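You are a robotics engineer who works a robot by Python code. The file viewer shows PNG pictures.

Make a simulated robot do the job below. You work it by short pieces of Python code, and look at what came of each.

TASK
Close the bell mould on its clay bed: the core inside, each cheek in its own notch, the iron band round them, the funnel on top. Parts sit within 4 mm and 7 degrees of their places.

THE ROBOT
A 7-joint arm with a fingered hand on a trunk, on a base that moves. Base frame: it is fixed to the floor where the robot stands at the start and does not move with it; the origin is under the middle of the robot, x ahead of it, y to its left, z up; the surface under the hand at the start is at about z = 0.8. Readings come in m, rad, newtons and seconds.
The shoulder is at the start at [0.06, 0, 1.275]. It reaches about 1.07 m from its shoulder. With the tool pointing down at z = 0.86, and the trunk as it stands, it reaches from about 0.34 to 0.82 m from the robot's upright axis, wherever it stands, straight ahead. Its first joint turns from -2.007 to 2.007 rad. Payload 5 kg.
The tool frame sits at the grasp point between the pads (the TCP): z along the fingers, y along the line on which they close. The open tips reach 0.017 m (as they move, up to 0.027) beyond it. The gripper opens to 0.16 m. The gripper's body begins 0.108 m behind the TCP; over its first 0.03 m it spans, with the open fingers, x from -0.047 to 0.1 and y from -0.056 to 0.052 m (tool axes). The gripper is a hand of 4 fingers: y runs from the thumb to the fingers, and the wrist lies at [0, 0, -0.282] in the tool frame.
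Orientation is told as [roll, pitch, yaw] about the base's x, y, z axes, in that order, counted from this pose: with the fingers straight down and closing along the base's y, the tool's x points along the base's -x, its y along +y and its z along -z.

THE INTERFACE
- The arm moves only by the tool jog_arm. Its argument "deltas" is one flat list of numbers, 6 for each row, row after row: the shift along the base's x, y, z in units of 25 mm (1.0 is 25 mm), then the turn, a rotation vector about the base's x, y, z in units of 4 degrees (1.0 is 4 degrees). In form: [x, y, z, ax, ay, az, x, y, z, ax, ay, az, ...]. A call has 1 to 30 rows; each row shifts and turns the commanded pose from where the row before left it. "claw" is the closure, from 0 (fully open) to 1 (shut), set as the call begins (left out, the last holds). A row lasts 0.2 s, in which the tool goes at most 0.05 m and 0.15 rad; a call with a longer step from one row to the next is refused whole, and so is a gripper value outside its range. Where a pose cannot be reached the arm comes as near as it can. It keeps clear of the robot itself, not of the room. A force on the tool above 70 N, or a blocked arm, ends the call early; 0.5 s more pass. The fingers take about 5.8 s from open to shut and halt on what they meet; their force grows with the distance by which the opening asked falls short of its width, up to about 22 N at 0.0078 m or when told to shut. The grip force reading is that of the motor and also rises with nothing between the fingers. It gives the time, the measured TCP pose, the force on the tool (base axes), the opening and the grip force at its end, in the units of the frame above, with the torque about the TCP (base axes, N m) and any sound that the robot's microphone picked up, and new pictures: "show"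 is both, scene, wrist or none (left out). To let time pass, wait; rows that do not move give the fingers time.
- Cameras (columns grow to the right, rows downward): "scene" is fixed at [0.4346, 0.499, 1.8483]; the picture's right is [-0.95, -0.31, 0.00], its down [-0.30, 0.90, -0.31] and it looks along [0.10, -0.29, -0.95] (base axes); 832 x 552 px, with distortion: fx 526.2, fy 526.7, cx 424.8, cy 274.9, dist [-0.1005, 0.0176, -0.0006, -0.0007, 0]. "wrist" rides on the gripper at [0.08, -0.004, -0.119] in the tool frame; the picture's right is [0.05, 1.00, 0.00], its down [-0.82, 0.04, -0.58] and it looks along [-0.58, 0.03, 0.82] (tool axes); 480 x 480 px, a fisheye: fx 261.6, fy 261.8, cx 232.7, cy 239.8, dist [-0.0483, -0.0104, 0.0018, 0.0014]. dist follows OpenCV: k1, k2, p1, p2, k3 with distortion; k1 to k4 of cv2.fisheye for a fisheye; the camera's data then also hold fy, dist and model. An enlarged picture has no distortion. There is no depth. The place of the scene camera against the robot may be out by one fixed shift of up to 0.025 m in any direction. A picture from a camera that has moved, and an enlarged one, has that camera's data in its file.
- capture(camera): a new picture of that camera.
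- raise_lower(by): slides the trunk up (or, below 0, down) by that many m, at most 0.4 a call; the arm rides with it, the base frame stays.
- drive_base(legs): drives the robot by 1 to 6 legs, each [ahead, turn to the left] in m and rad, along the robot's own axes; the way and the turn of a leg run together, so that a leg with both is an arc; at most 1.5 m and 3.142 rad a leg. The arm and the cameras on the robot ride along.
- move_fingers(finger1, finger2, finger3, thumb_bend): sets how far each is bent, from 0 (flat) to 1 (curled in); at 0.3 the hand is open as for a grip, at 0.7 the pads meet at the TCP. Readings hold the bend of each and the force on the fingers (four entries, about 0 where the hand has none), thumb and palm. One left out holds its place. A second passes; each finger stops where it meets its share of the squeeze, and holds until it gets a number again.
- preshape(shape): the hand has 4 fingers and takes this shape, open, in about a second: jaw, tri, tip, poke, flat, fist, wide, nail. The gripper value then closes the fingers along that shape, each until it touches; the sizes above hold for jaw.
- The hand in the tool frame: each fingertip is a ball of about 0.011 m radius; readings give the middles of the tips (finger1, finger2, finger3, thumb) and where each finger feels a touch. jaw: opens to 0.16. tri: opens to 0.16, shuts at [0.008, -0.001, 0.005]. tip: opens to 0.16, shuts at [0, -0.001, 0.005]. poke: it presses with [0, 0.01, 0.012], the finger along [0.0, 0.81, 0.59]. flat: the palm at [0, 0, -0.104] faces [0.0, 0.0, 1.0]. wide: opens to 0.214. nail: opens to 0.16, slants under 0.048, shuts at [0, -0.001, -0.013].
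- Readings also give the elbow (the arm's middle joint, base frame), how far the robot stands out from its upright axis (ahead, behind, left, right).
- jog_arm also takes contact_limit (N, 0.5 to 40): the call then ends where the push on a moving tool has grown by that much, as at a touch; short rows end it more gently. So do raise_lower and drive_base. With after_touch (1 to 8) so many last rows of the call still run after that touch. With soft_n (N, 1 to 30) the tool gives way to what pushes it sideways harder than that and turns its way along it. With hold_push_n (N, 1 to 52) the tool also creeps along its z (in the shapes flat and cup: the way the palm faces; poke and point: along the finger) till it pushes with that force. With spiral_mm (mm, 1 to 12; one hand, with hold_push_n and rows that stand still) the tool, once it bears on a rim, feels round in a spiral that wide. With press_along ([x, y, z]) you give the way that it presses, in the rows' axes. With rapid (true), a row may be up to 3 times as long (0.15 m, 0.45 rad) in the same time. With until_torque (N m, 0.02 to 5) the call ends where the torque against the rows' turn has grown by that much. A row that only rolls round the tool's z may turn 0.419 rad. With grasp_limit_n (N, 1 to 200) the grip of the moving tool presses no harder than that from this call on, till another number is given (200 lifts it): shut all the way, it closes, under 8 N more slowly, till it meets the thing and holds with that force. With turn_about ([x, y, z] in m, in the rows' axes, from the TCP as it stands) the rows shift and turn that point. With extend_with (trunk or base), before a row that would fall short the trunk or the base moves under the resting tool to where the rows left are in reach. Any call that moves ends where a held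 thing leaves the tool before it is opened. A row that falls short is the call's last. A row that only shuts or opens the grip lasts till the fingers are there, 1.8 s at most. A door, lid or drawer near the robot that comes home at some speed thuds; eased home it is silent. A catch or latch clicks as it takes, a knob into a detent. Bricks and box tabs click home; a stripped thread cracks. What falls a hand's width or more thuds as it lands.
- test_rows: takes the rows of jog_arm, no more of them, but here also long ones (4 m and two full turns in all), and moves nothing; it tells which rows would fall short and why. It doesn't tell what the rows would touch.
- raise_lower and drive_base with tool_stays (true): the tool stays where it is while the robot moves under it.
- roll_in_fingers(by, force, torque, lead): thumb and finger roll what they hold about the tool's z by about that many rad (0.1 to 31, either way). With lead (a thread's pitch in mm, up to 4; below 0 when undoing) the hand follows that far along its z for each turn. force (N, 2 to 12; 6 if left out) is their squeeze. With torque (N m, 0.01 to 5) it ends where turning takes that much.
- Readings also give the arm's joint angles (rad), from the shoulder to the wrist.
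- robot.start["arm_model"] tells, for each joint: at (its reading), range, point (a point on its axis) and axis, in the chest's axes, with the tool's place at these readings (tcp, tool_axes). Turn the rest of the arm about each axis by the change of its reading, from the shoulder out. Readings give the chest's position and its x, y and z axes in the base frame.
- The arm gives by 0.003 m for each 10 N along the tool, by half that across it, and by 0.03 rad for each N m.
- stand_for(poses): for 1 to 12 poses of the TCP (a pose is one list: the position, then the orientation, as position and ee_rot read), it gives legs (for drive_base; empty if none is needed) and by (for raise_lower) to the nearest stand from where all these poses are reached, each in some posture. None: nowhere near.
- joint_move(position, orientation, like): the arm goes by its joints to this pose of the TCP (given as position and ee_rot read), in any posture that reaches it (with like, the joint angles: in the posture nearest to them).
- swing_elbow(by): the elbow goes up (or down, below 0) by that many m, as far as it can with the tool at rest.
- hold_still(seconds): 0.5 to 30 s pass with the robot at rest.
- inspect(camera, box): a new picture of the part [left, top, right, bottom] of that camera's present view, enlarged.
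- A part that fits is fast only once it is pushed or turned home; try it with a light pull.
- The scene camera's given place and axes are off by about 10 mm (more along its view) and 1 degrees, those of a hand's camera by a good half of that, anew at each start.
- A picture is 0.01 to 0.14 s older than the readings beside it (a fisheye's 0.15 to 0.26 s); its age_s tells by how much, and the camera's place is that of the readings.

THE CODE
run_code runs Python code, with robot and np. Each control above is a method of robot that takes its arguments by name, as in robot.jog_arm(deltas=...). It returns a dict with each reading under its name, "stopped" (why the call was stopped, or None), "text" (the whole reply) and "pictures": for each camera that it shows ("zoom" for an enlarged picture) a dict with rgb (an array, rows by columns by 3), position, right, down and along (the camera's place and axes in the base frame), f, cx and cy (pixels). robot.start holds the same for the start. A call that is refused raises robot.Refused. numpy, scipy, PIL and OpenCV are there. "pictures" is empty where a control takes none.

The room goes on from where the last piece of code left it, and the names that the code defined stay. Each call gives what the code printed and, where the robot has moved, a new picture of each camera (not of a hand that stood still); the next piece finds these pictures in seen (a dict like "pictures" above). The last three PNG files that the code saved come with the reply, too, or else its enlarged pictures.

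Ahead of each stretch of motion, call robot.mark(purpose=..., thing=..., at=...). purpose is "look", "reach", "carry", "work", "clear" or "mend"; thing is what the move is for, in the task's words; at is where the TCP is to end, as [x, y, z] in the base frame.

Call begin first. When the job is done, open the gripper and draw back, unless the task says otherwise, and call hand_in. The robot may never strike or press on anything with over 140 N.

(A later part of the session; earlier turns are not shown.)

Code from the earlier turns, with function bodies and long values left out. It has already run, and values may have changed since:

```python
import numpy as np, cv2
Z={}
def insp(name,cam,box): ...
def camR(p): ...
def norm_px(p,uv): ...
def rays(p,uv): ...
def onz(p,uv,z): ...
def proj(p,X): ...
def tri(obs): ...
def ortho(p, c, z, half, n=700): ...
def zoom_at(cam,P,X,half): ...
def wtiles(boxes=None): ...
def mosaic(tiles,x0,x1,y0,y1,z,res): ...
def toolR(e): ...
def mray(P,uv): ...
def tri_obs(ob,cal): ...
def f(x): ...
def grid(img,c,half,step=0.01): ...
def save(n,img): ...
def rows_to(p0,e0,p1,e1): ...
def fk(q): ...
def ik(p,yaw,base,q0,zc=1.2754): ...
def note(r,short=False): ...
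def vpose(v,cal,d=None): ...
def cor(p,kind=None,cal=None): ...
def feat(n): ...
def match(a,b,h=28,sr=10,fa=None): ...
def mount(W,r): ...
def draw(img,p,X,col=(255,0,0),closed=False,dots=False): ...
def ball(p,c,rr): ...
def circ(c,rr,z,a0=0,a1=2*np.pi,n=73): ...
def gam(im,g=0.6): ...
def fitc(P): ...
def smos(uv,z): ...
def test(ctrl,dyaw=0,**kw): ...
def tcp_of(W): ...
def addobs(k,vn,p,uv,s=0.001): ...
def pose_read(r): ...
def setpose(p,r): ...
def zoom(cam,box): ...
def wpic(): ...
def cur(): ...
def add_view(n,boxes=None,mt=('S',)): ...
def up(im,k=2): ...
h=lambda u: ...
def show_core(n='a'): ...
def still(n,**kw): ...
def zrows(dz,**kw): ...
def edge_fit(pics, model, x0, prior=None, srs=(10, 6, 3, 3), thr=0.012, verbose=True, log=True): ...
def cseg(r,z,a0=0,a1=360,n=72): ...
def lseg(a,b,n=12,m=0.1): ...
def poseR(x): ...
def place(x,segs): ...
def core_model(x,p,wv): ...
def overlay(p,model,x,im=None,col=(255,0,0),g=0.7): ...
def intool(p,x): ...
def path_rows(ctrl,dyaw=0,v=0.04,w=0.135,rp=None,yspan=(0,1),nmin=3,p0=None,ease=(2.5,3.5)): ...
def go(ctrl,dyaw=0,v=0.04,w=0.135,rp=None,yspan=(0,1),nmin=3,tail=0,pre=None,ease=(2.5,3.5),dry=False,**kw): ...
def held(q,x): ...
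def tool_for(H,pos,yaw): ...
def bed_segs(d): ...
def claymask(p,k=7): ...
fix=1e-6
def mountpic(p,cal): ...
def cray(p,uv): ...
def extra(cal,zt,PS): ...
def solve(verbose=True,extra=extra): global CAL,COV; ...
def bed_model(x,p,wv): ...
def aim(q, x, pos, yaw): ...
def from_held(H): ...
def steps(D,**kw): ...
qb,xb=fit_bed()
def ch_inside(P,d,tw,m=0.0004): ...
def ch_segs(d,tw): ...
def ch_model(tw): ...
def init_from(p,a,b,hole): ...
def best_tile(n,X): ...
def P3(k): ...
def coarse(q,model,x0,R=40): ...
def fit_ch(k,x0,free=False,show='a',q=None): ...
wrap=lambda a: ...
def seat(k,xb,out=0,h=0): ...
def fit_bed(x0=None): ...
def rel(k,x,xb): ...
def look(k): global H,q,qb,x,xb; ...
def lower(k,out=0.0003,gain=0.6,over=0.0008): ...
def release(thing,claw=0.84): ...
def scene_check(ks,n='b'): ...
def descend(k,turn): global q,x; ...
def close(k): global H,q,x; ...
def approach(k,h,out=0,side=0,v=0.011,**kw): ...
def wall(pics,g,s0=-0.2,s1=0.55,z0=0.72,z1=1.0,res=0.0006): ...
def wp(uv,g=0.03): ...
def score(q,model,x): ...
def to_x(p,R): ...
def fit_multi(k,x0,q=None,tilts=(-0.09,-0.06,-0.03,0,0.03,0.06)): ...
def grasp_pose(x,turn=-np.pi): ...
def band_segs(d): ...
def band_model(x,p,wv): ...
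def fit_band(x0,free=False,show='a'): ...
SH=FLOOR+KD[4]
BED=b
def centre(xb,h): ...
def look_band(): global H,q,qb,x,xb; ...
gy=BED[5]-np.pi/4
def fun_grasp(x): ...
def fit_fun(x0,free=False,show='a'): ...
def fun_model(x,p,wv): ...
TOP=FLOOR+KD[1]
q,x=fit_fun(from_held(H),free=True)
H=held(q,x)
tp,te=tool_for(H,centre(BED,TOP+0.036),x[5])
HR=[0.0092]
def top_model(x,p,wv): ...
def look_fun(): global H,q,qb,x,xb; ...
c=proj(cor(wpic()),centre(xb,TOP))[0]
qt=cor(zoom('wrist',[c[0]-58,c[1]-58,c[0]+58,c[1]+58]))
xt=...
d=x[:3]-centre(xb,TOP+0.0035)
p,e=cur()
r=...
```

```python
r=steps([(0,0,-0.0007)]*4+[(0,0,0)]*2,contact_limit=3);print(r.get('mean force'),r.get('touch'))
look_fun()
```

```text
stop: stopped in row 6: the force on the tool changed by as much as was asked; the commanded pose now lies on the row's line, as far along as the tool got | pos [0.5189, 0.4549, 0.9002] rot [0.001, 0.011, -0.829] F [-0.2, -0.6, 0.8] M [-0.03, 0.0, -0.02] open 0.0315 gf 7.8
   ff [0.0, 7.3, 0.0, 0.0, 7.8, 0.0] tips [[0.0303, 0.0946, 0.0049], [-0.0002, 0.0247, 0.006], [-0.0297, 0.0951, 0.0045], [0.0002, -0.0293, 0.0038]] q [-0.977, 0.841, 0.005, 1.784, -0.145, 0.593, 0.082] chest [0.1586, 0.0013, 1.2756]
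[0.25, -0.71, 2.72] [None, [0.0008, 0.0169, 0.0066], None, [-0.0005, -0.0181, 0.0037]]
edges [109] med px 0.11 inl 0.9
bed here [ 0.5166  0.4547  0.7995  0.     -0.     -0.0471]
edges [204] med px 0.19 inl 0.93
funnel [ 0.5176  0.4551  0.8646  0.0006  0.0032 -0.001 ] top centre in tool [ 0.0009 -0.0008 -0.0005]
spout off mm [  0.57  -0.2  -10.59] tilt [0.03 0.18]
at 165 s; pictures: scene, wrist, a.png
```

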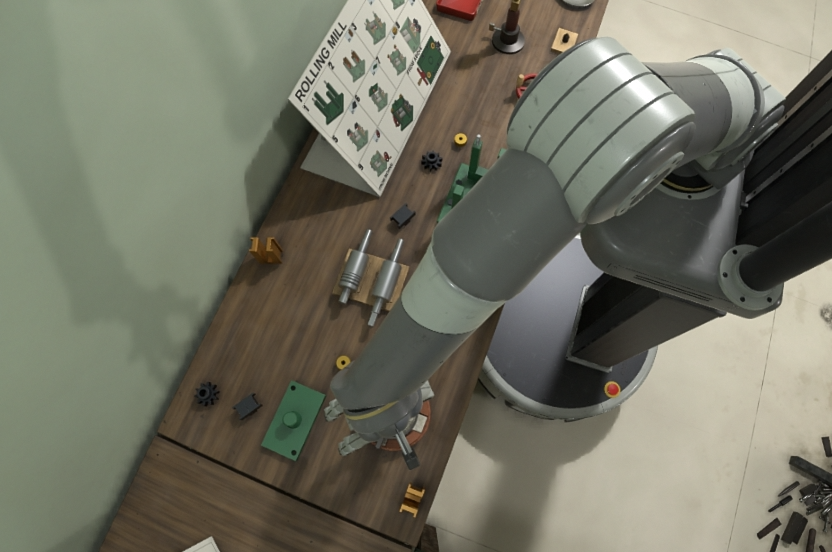

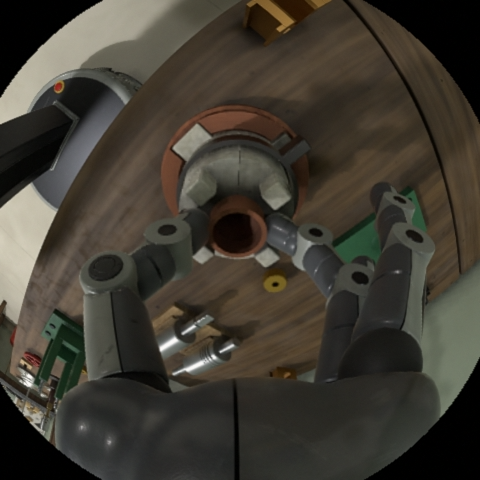

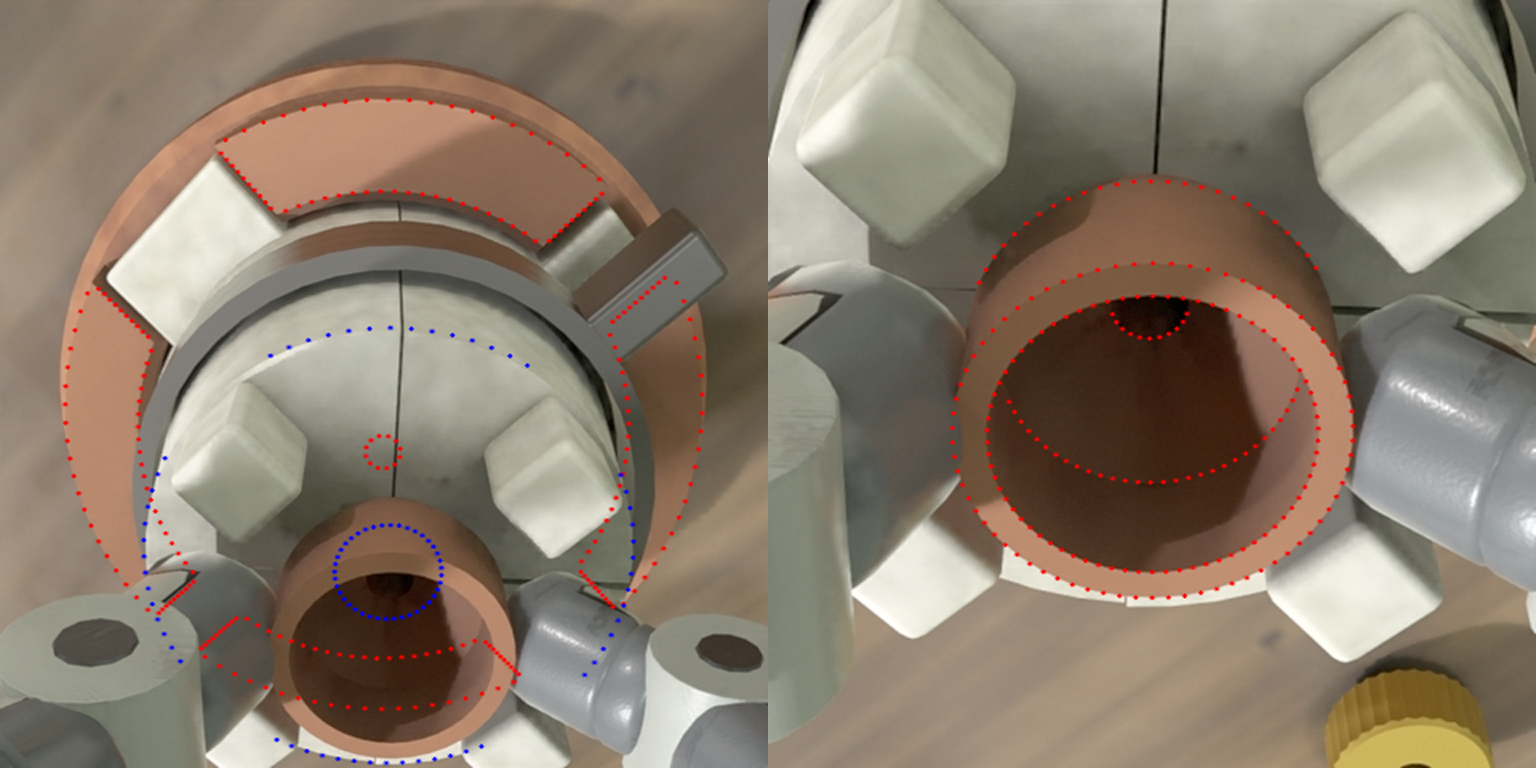

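```python
p,e=cur();end=[0.6,0.24,1.07]
robot.mark(purpose='clear',thing='the funnel',at=end)
r=go([(p[0],p[1],1.03),end],0,rp=(0,0),v=0.035,pre=[0,0,0,0.002,0.008,0.016],ease=(1.5,4),tail=8,claw=0.0)
scene_check([4,3,1,2])
qs=Z['sc'];b=BED
xg=edge_fit([qs],band_model,np.r_[centre(b,SH),0,0,b[5]+np.pi/2],prior=[.004,.004,fix,fix,fix,.05],srs=(4,3,2));print('band',(xg[:3]-b[:3])*1000,np.degrees(xg[5]-b[5]))
xf=edge_fit([qs],fun_model,np.r_[centre(b,TOP-0.0105),0,0,0],prior=[.004,.004,fix,.1,.1,fix],srs=(4,3,2));print('funnel',(xf[:3]-b[:3])*1000,np.degrees(xf[3:5]))
c=proj(cor(wpic()),centre(b,0.05))[0];print(c)
qw=cor(zoom('wrist',[c[0]-50,max(c[1]-50,0),c[0]+50,max(c[1]-50,0)+100]));im=gam(qw['rgb'],.9)
xb=edge_fit([claymask(qw)],bed_model,coarse(claymask(qw),bed_model,b),prior=[.01,.01,.001,fix,fix,.01],srs=(4,3,2));dd=np.r_[xb[:3]-b[:3],0,0,0];print(dd)
im2=im.copy();overlay(qw,band_model,xg+dd,im=im2);overlay(qw,fun_model,xf+dd,im=im2,col=(0,0,255))
save('a',up(np.hstack([im,im2]),1.6))
```

```text
stop: None | pos [0.6001, 0.2388, 1.0669] rot [0.002, -0.002, -0.828] F [-0.2, 0.3, -0.7] M [0.02, 0.01, -0.02] open 0.1594 gf 0.1
   ff [0.0, 0.0, 0.1, 0.0, 0.1, 0.1] tips [[0.0298, 0.1219, -0.0126], [-0.0001, 0.0902, 0.0072], [-0.0298, 0.1239, -0.0135], [0.0006, -0.0932, 0.0046]] q [-0.583, 0.346, -0.023, 2.105, -0.199, 0.799, -0.4] chest [0.1587, 0.0013, 1.2756]
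edges [160] med px 0.1 inl 0.98
bed [ 0.5182  0.4528  0.7989  0.     -0.     -0.0467]
4 foot off (out, side, up) mm [-0.47 -0.76  0.  ] tilt (about radial, tangent) deg [-0.  0.] yaw deg -0.45
3 foot off (out, side, up) mm [ 0.37 -0.79  0.  ] tilt (about radial, tangent) deg [ 0. -0.] yaw deg 0.03
1 foot off (out, side, up) mm [ 0.64 -0.4  -0.  ] tilt (about radial, tangent) deg [0. 0.] yaw deg -1.11
2 foot off (out, side, up) mm [-0.71 -0.32 -0.  ] tilt (about radial, tangent) deg [0. 0.] yaw deg -0.58
edges [204] med px 0.24 inl 0.86
band [ 0.9288  1.4639 37.8   ] 89.83776903336516
edges [190] med px 0.1 inl 0.93
funnel [ 0.7526  0.6935 65.2   ] [0.0051 0.1458]
[306.9845   9.618 ]
edges [121] med px 0.15 inl 0.97
[-0.0013 -0.0004 -0.0002  0.      0.      0.    ]
at 172 s; pictures: scene, wrist, b.png, a.png
```

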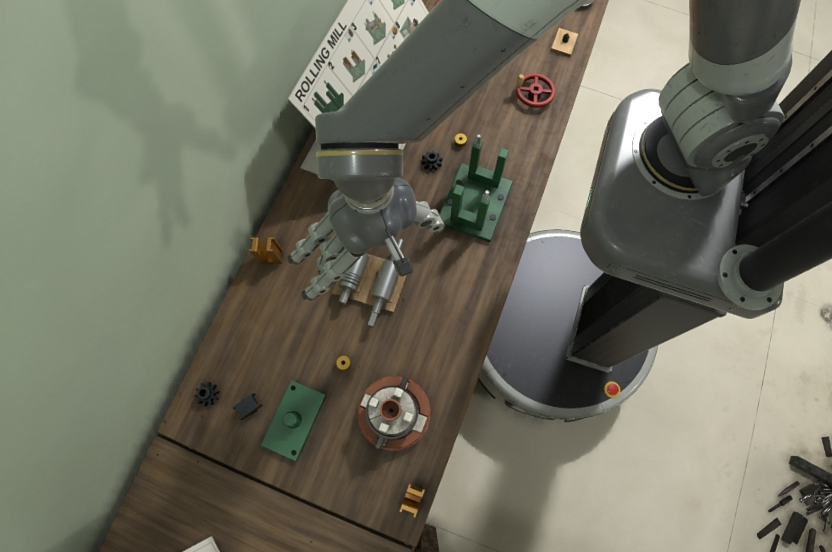

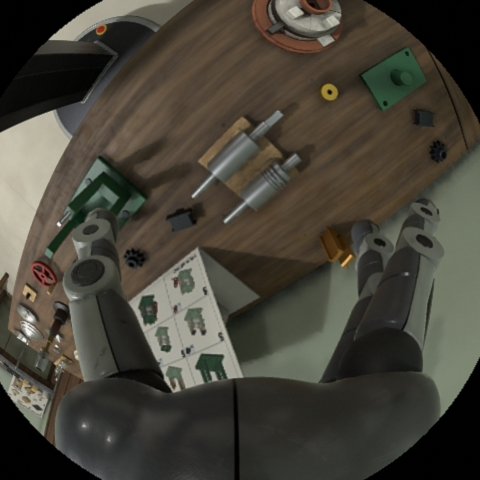

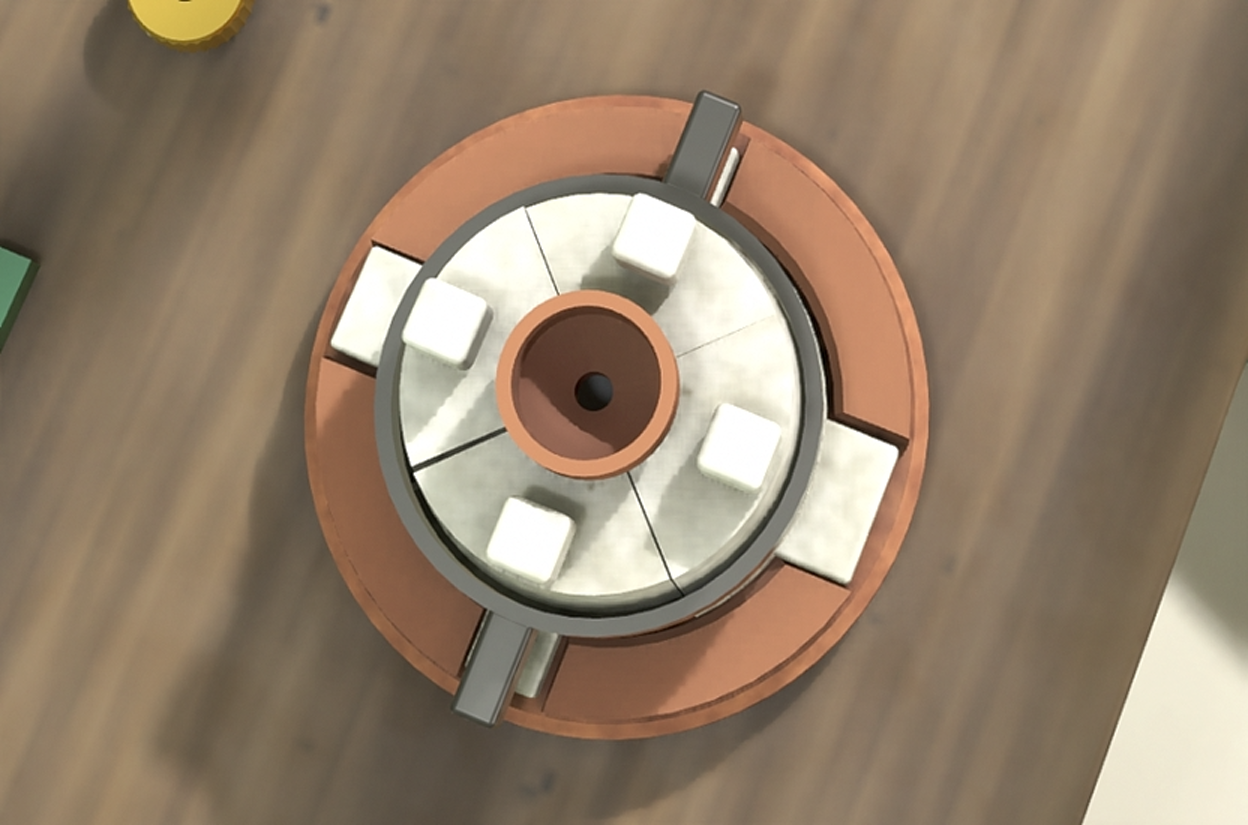

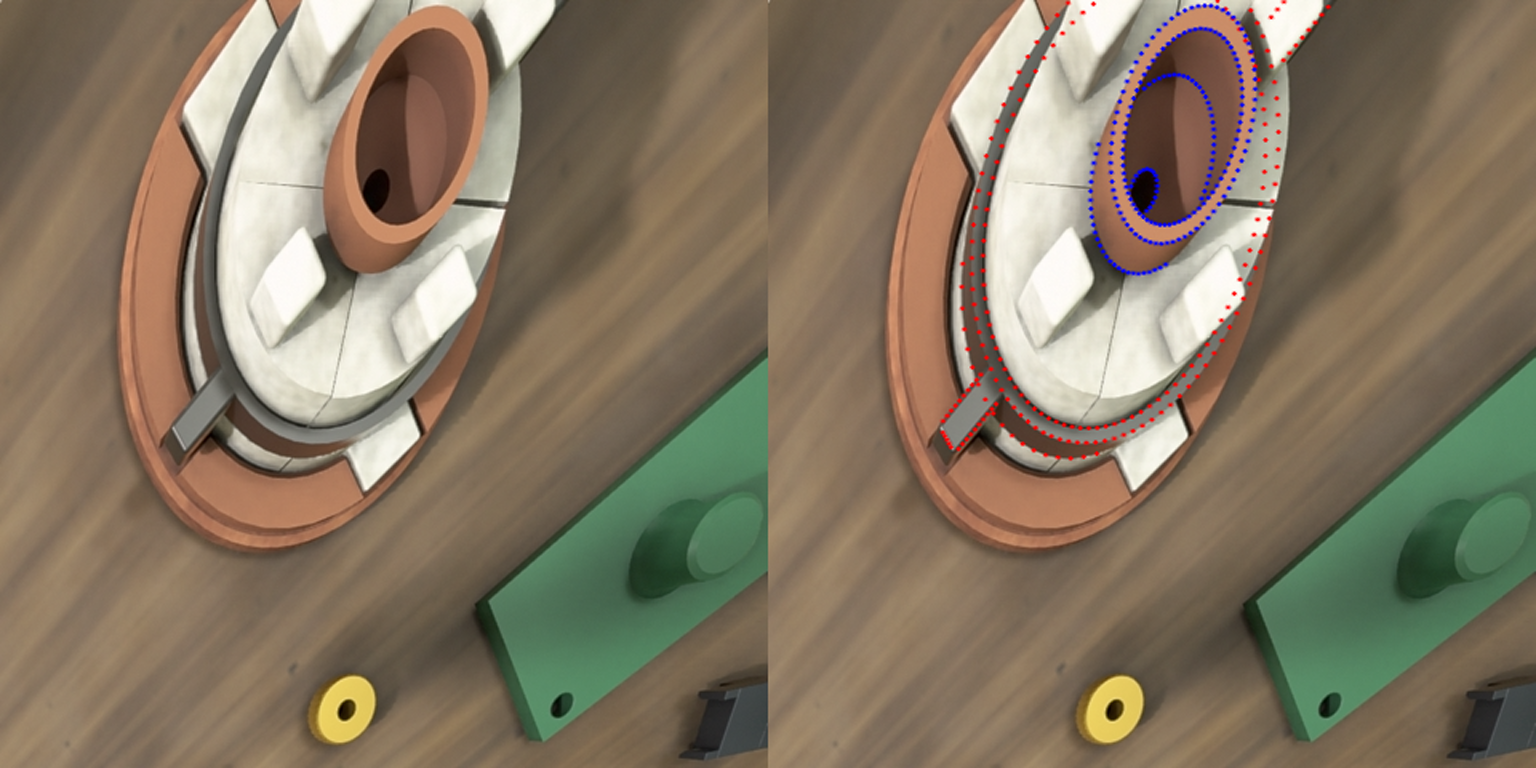

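Request:
hand_in()

```text
Handed in.
```

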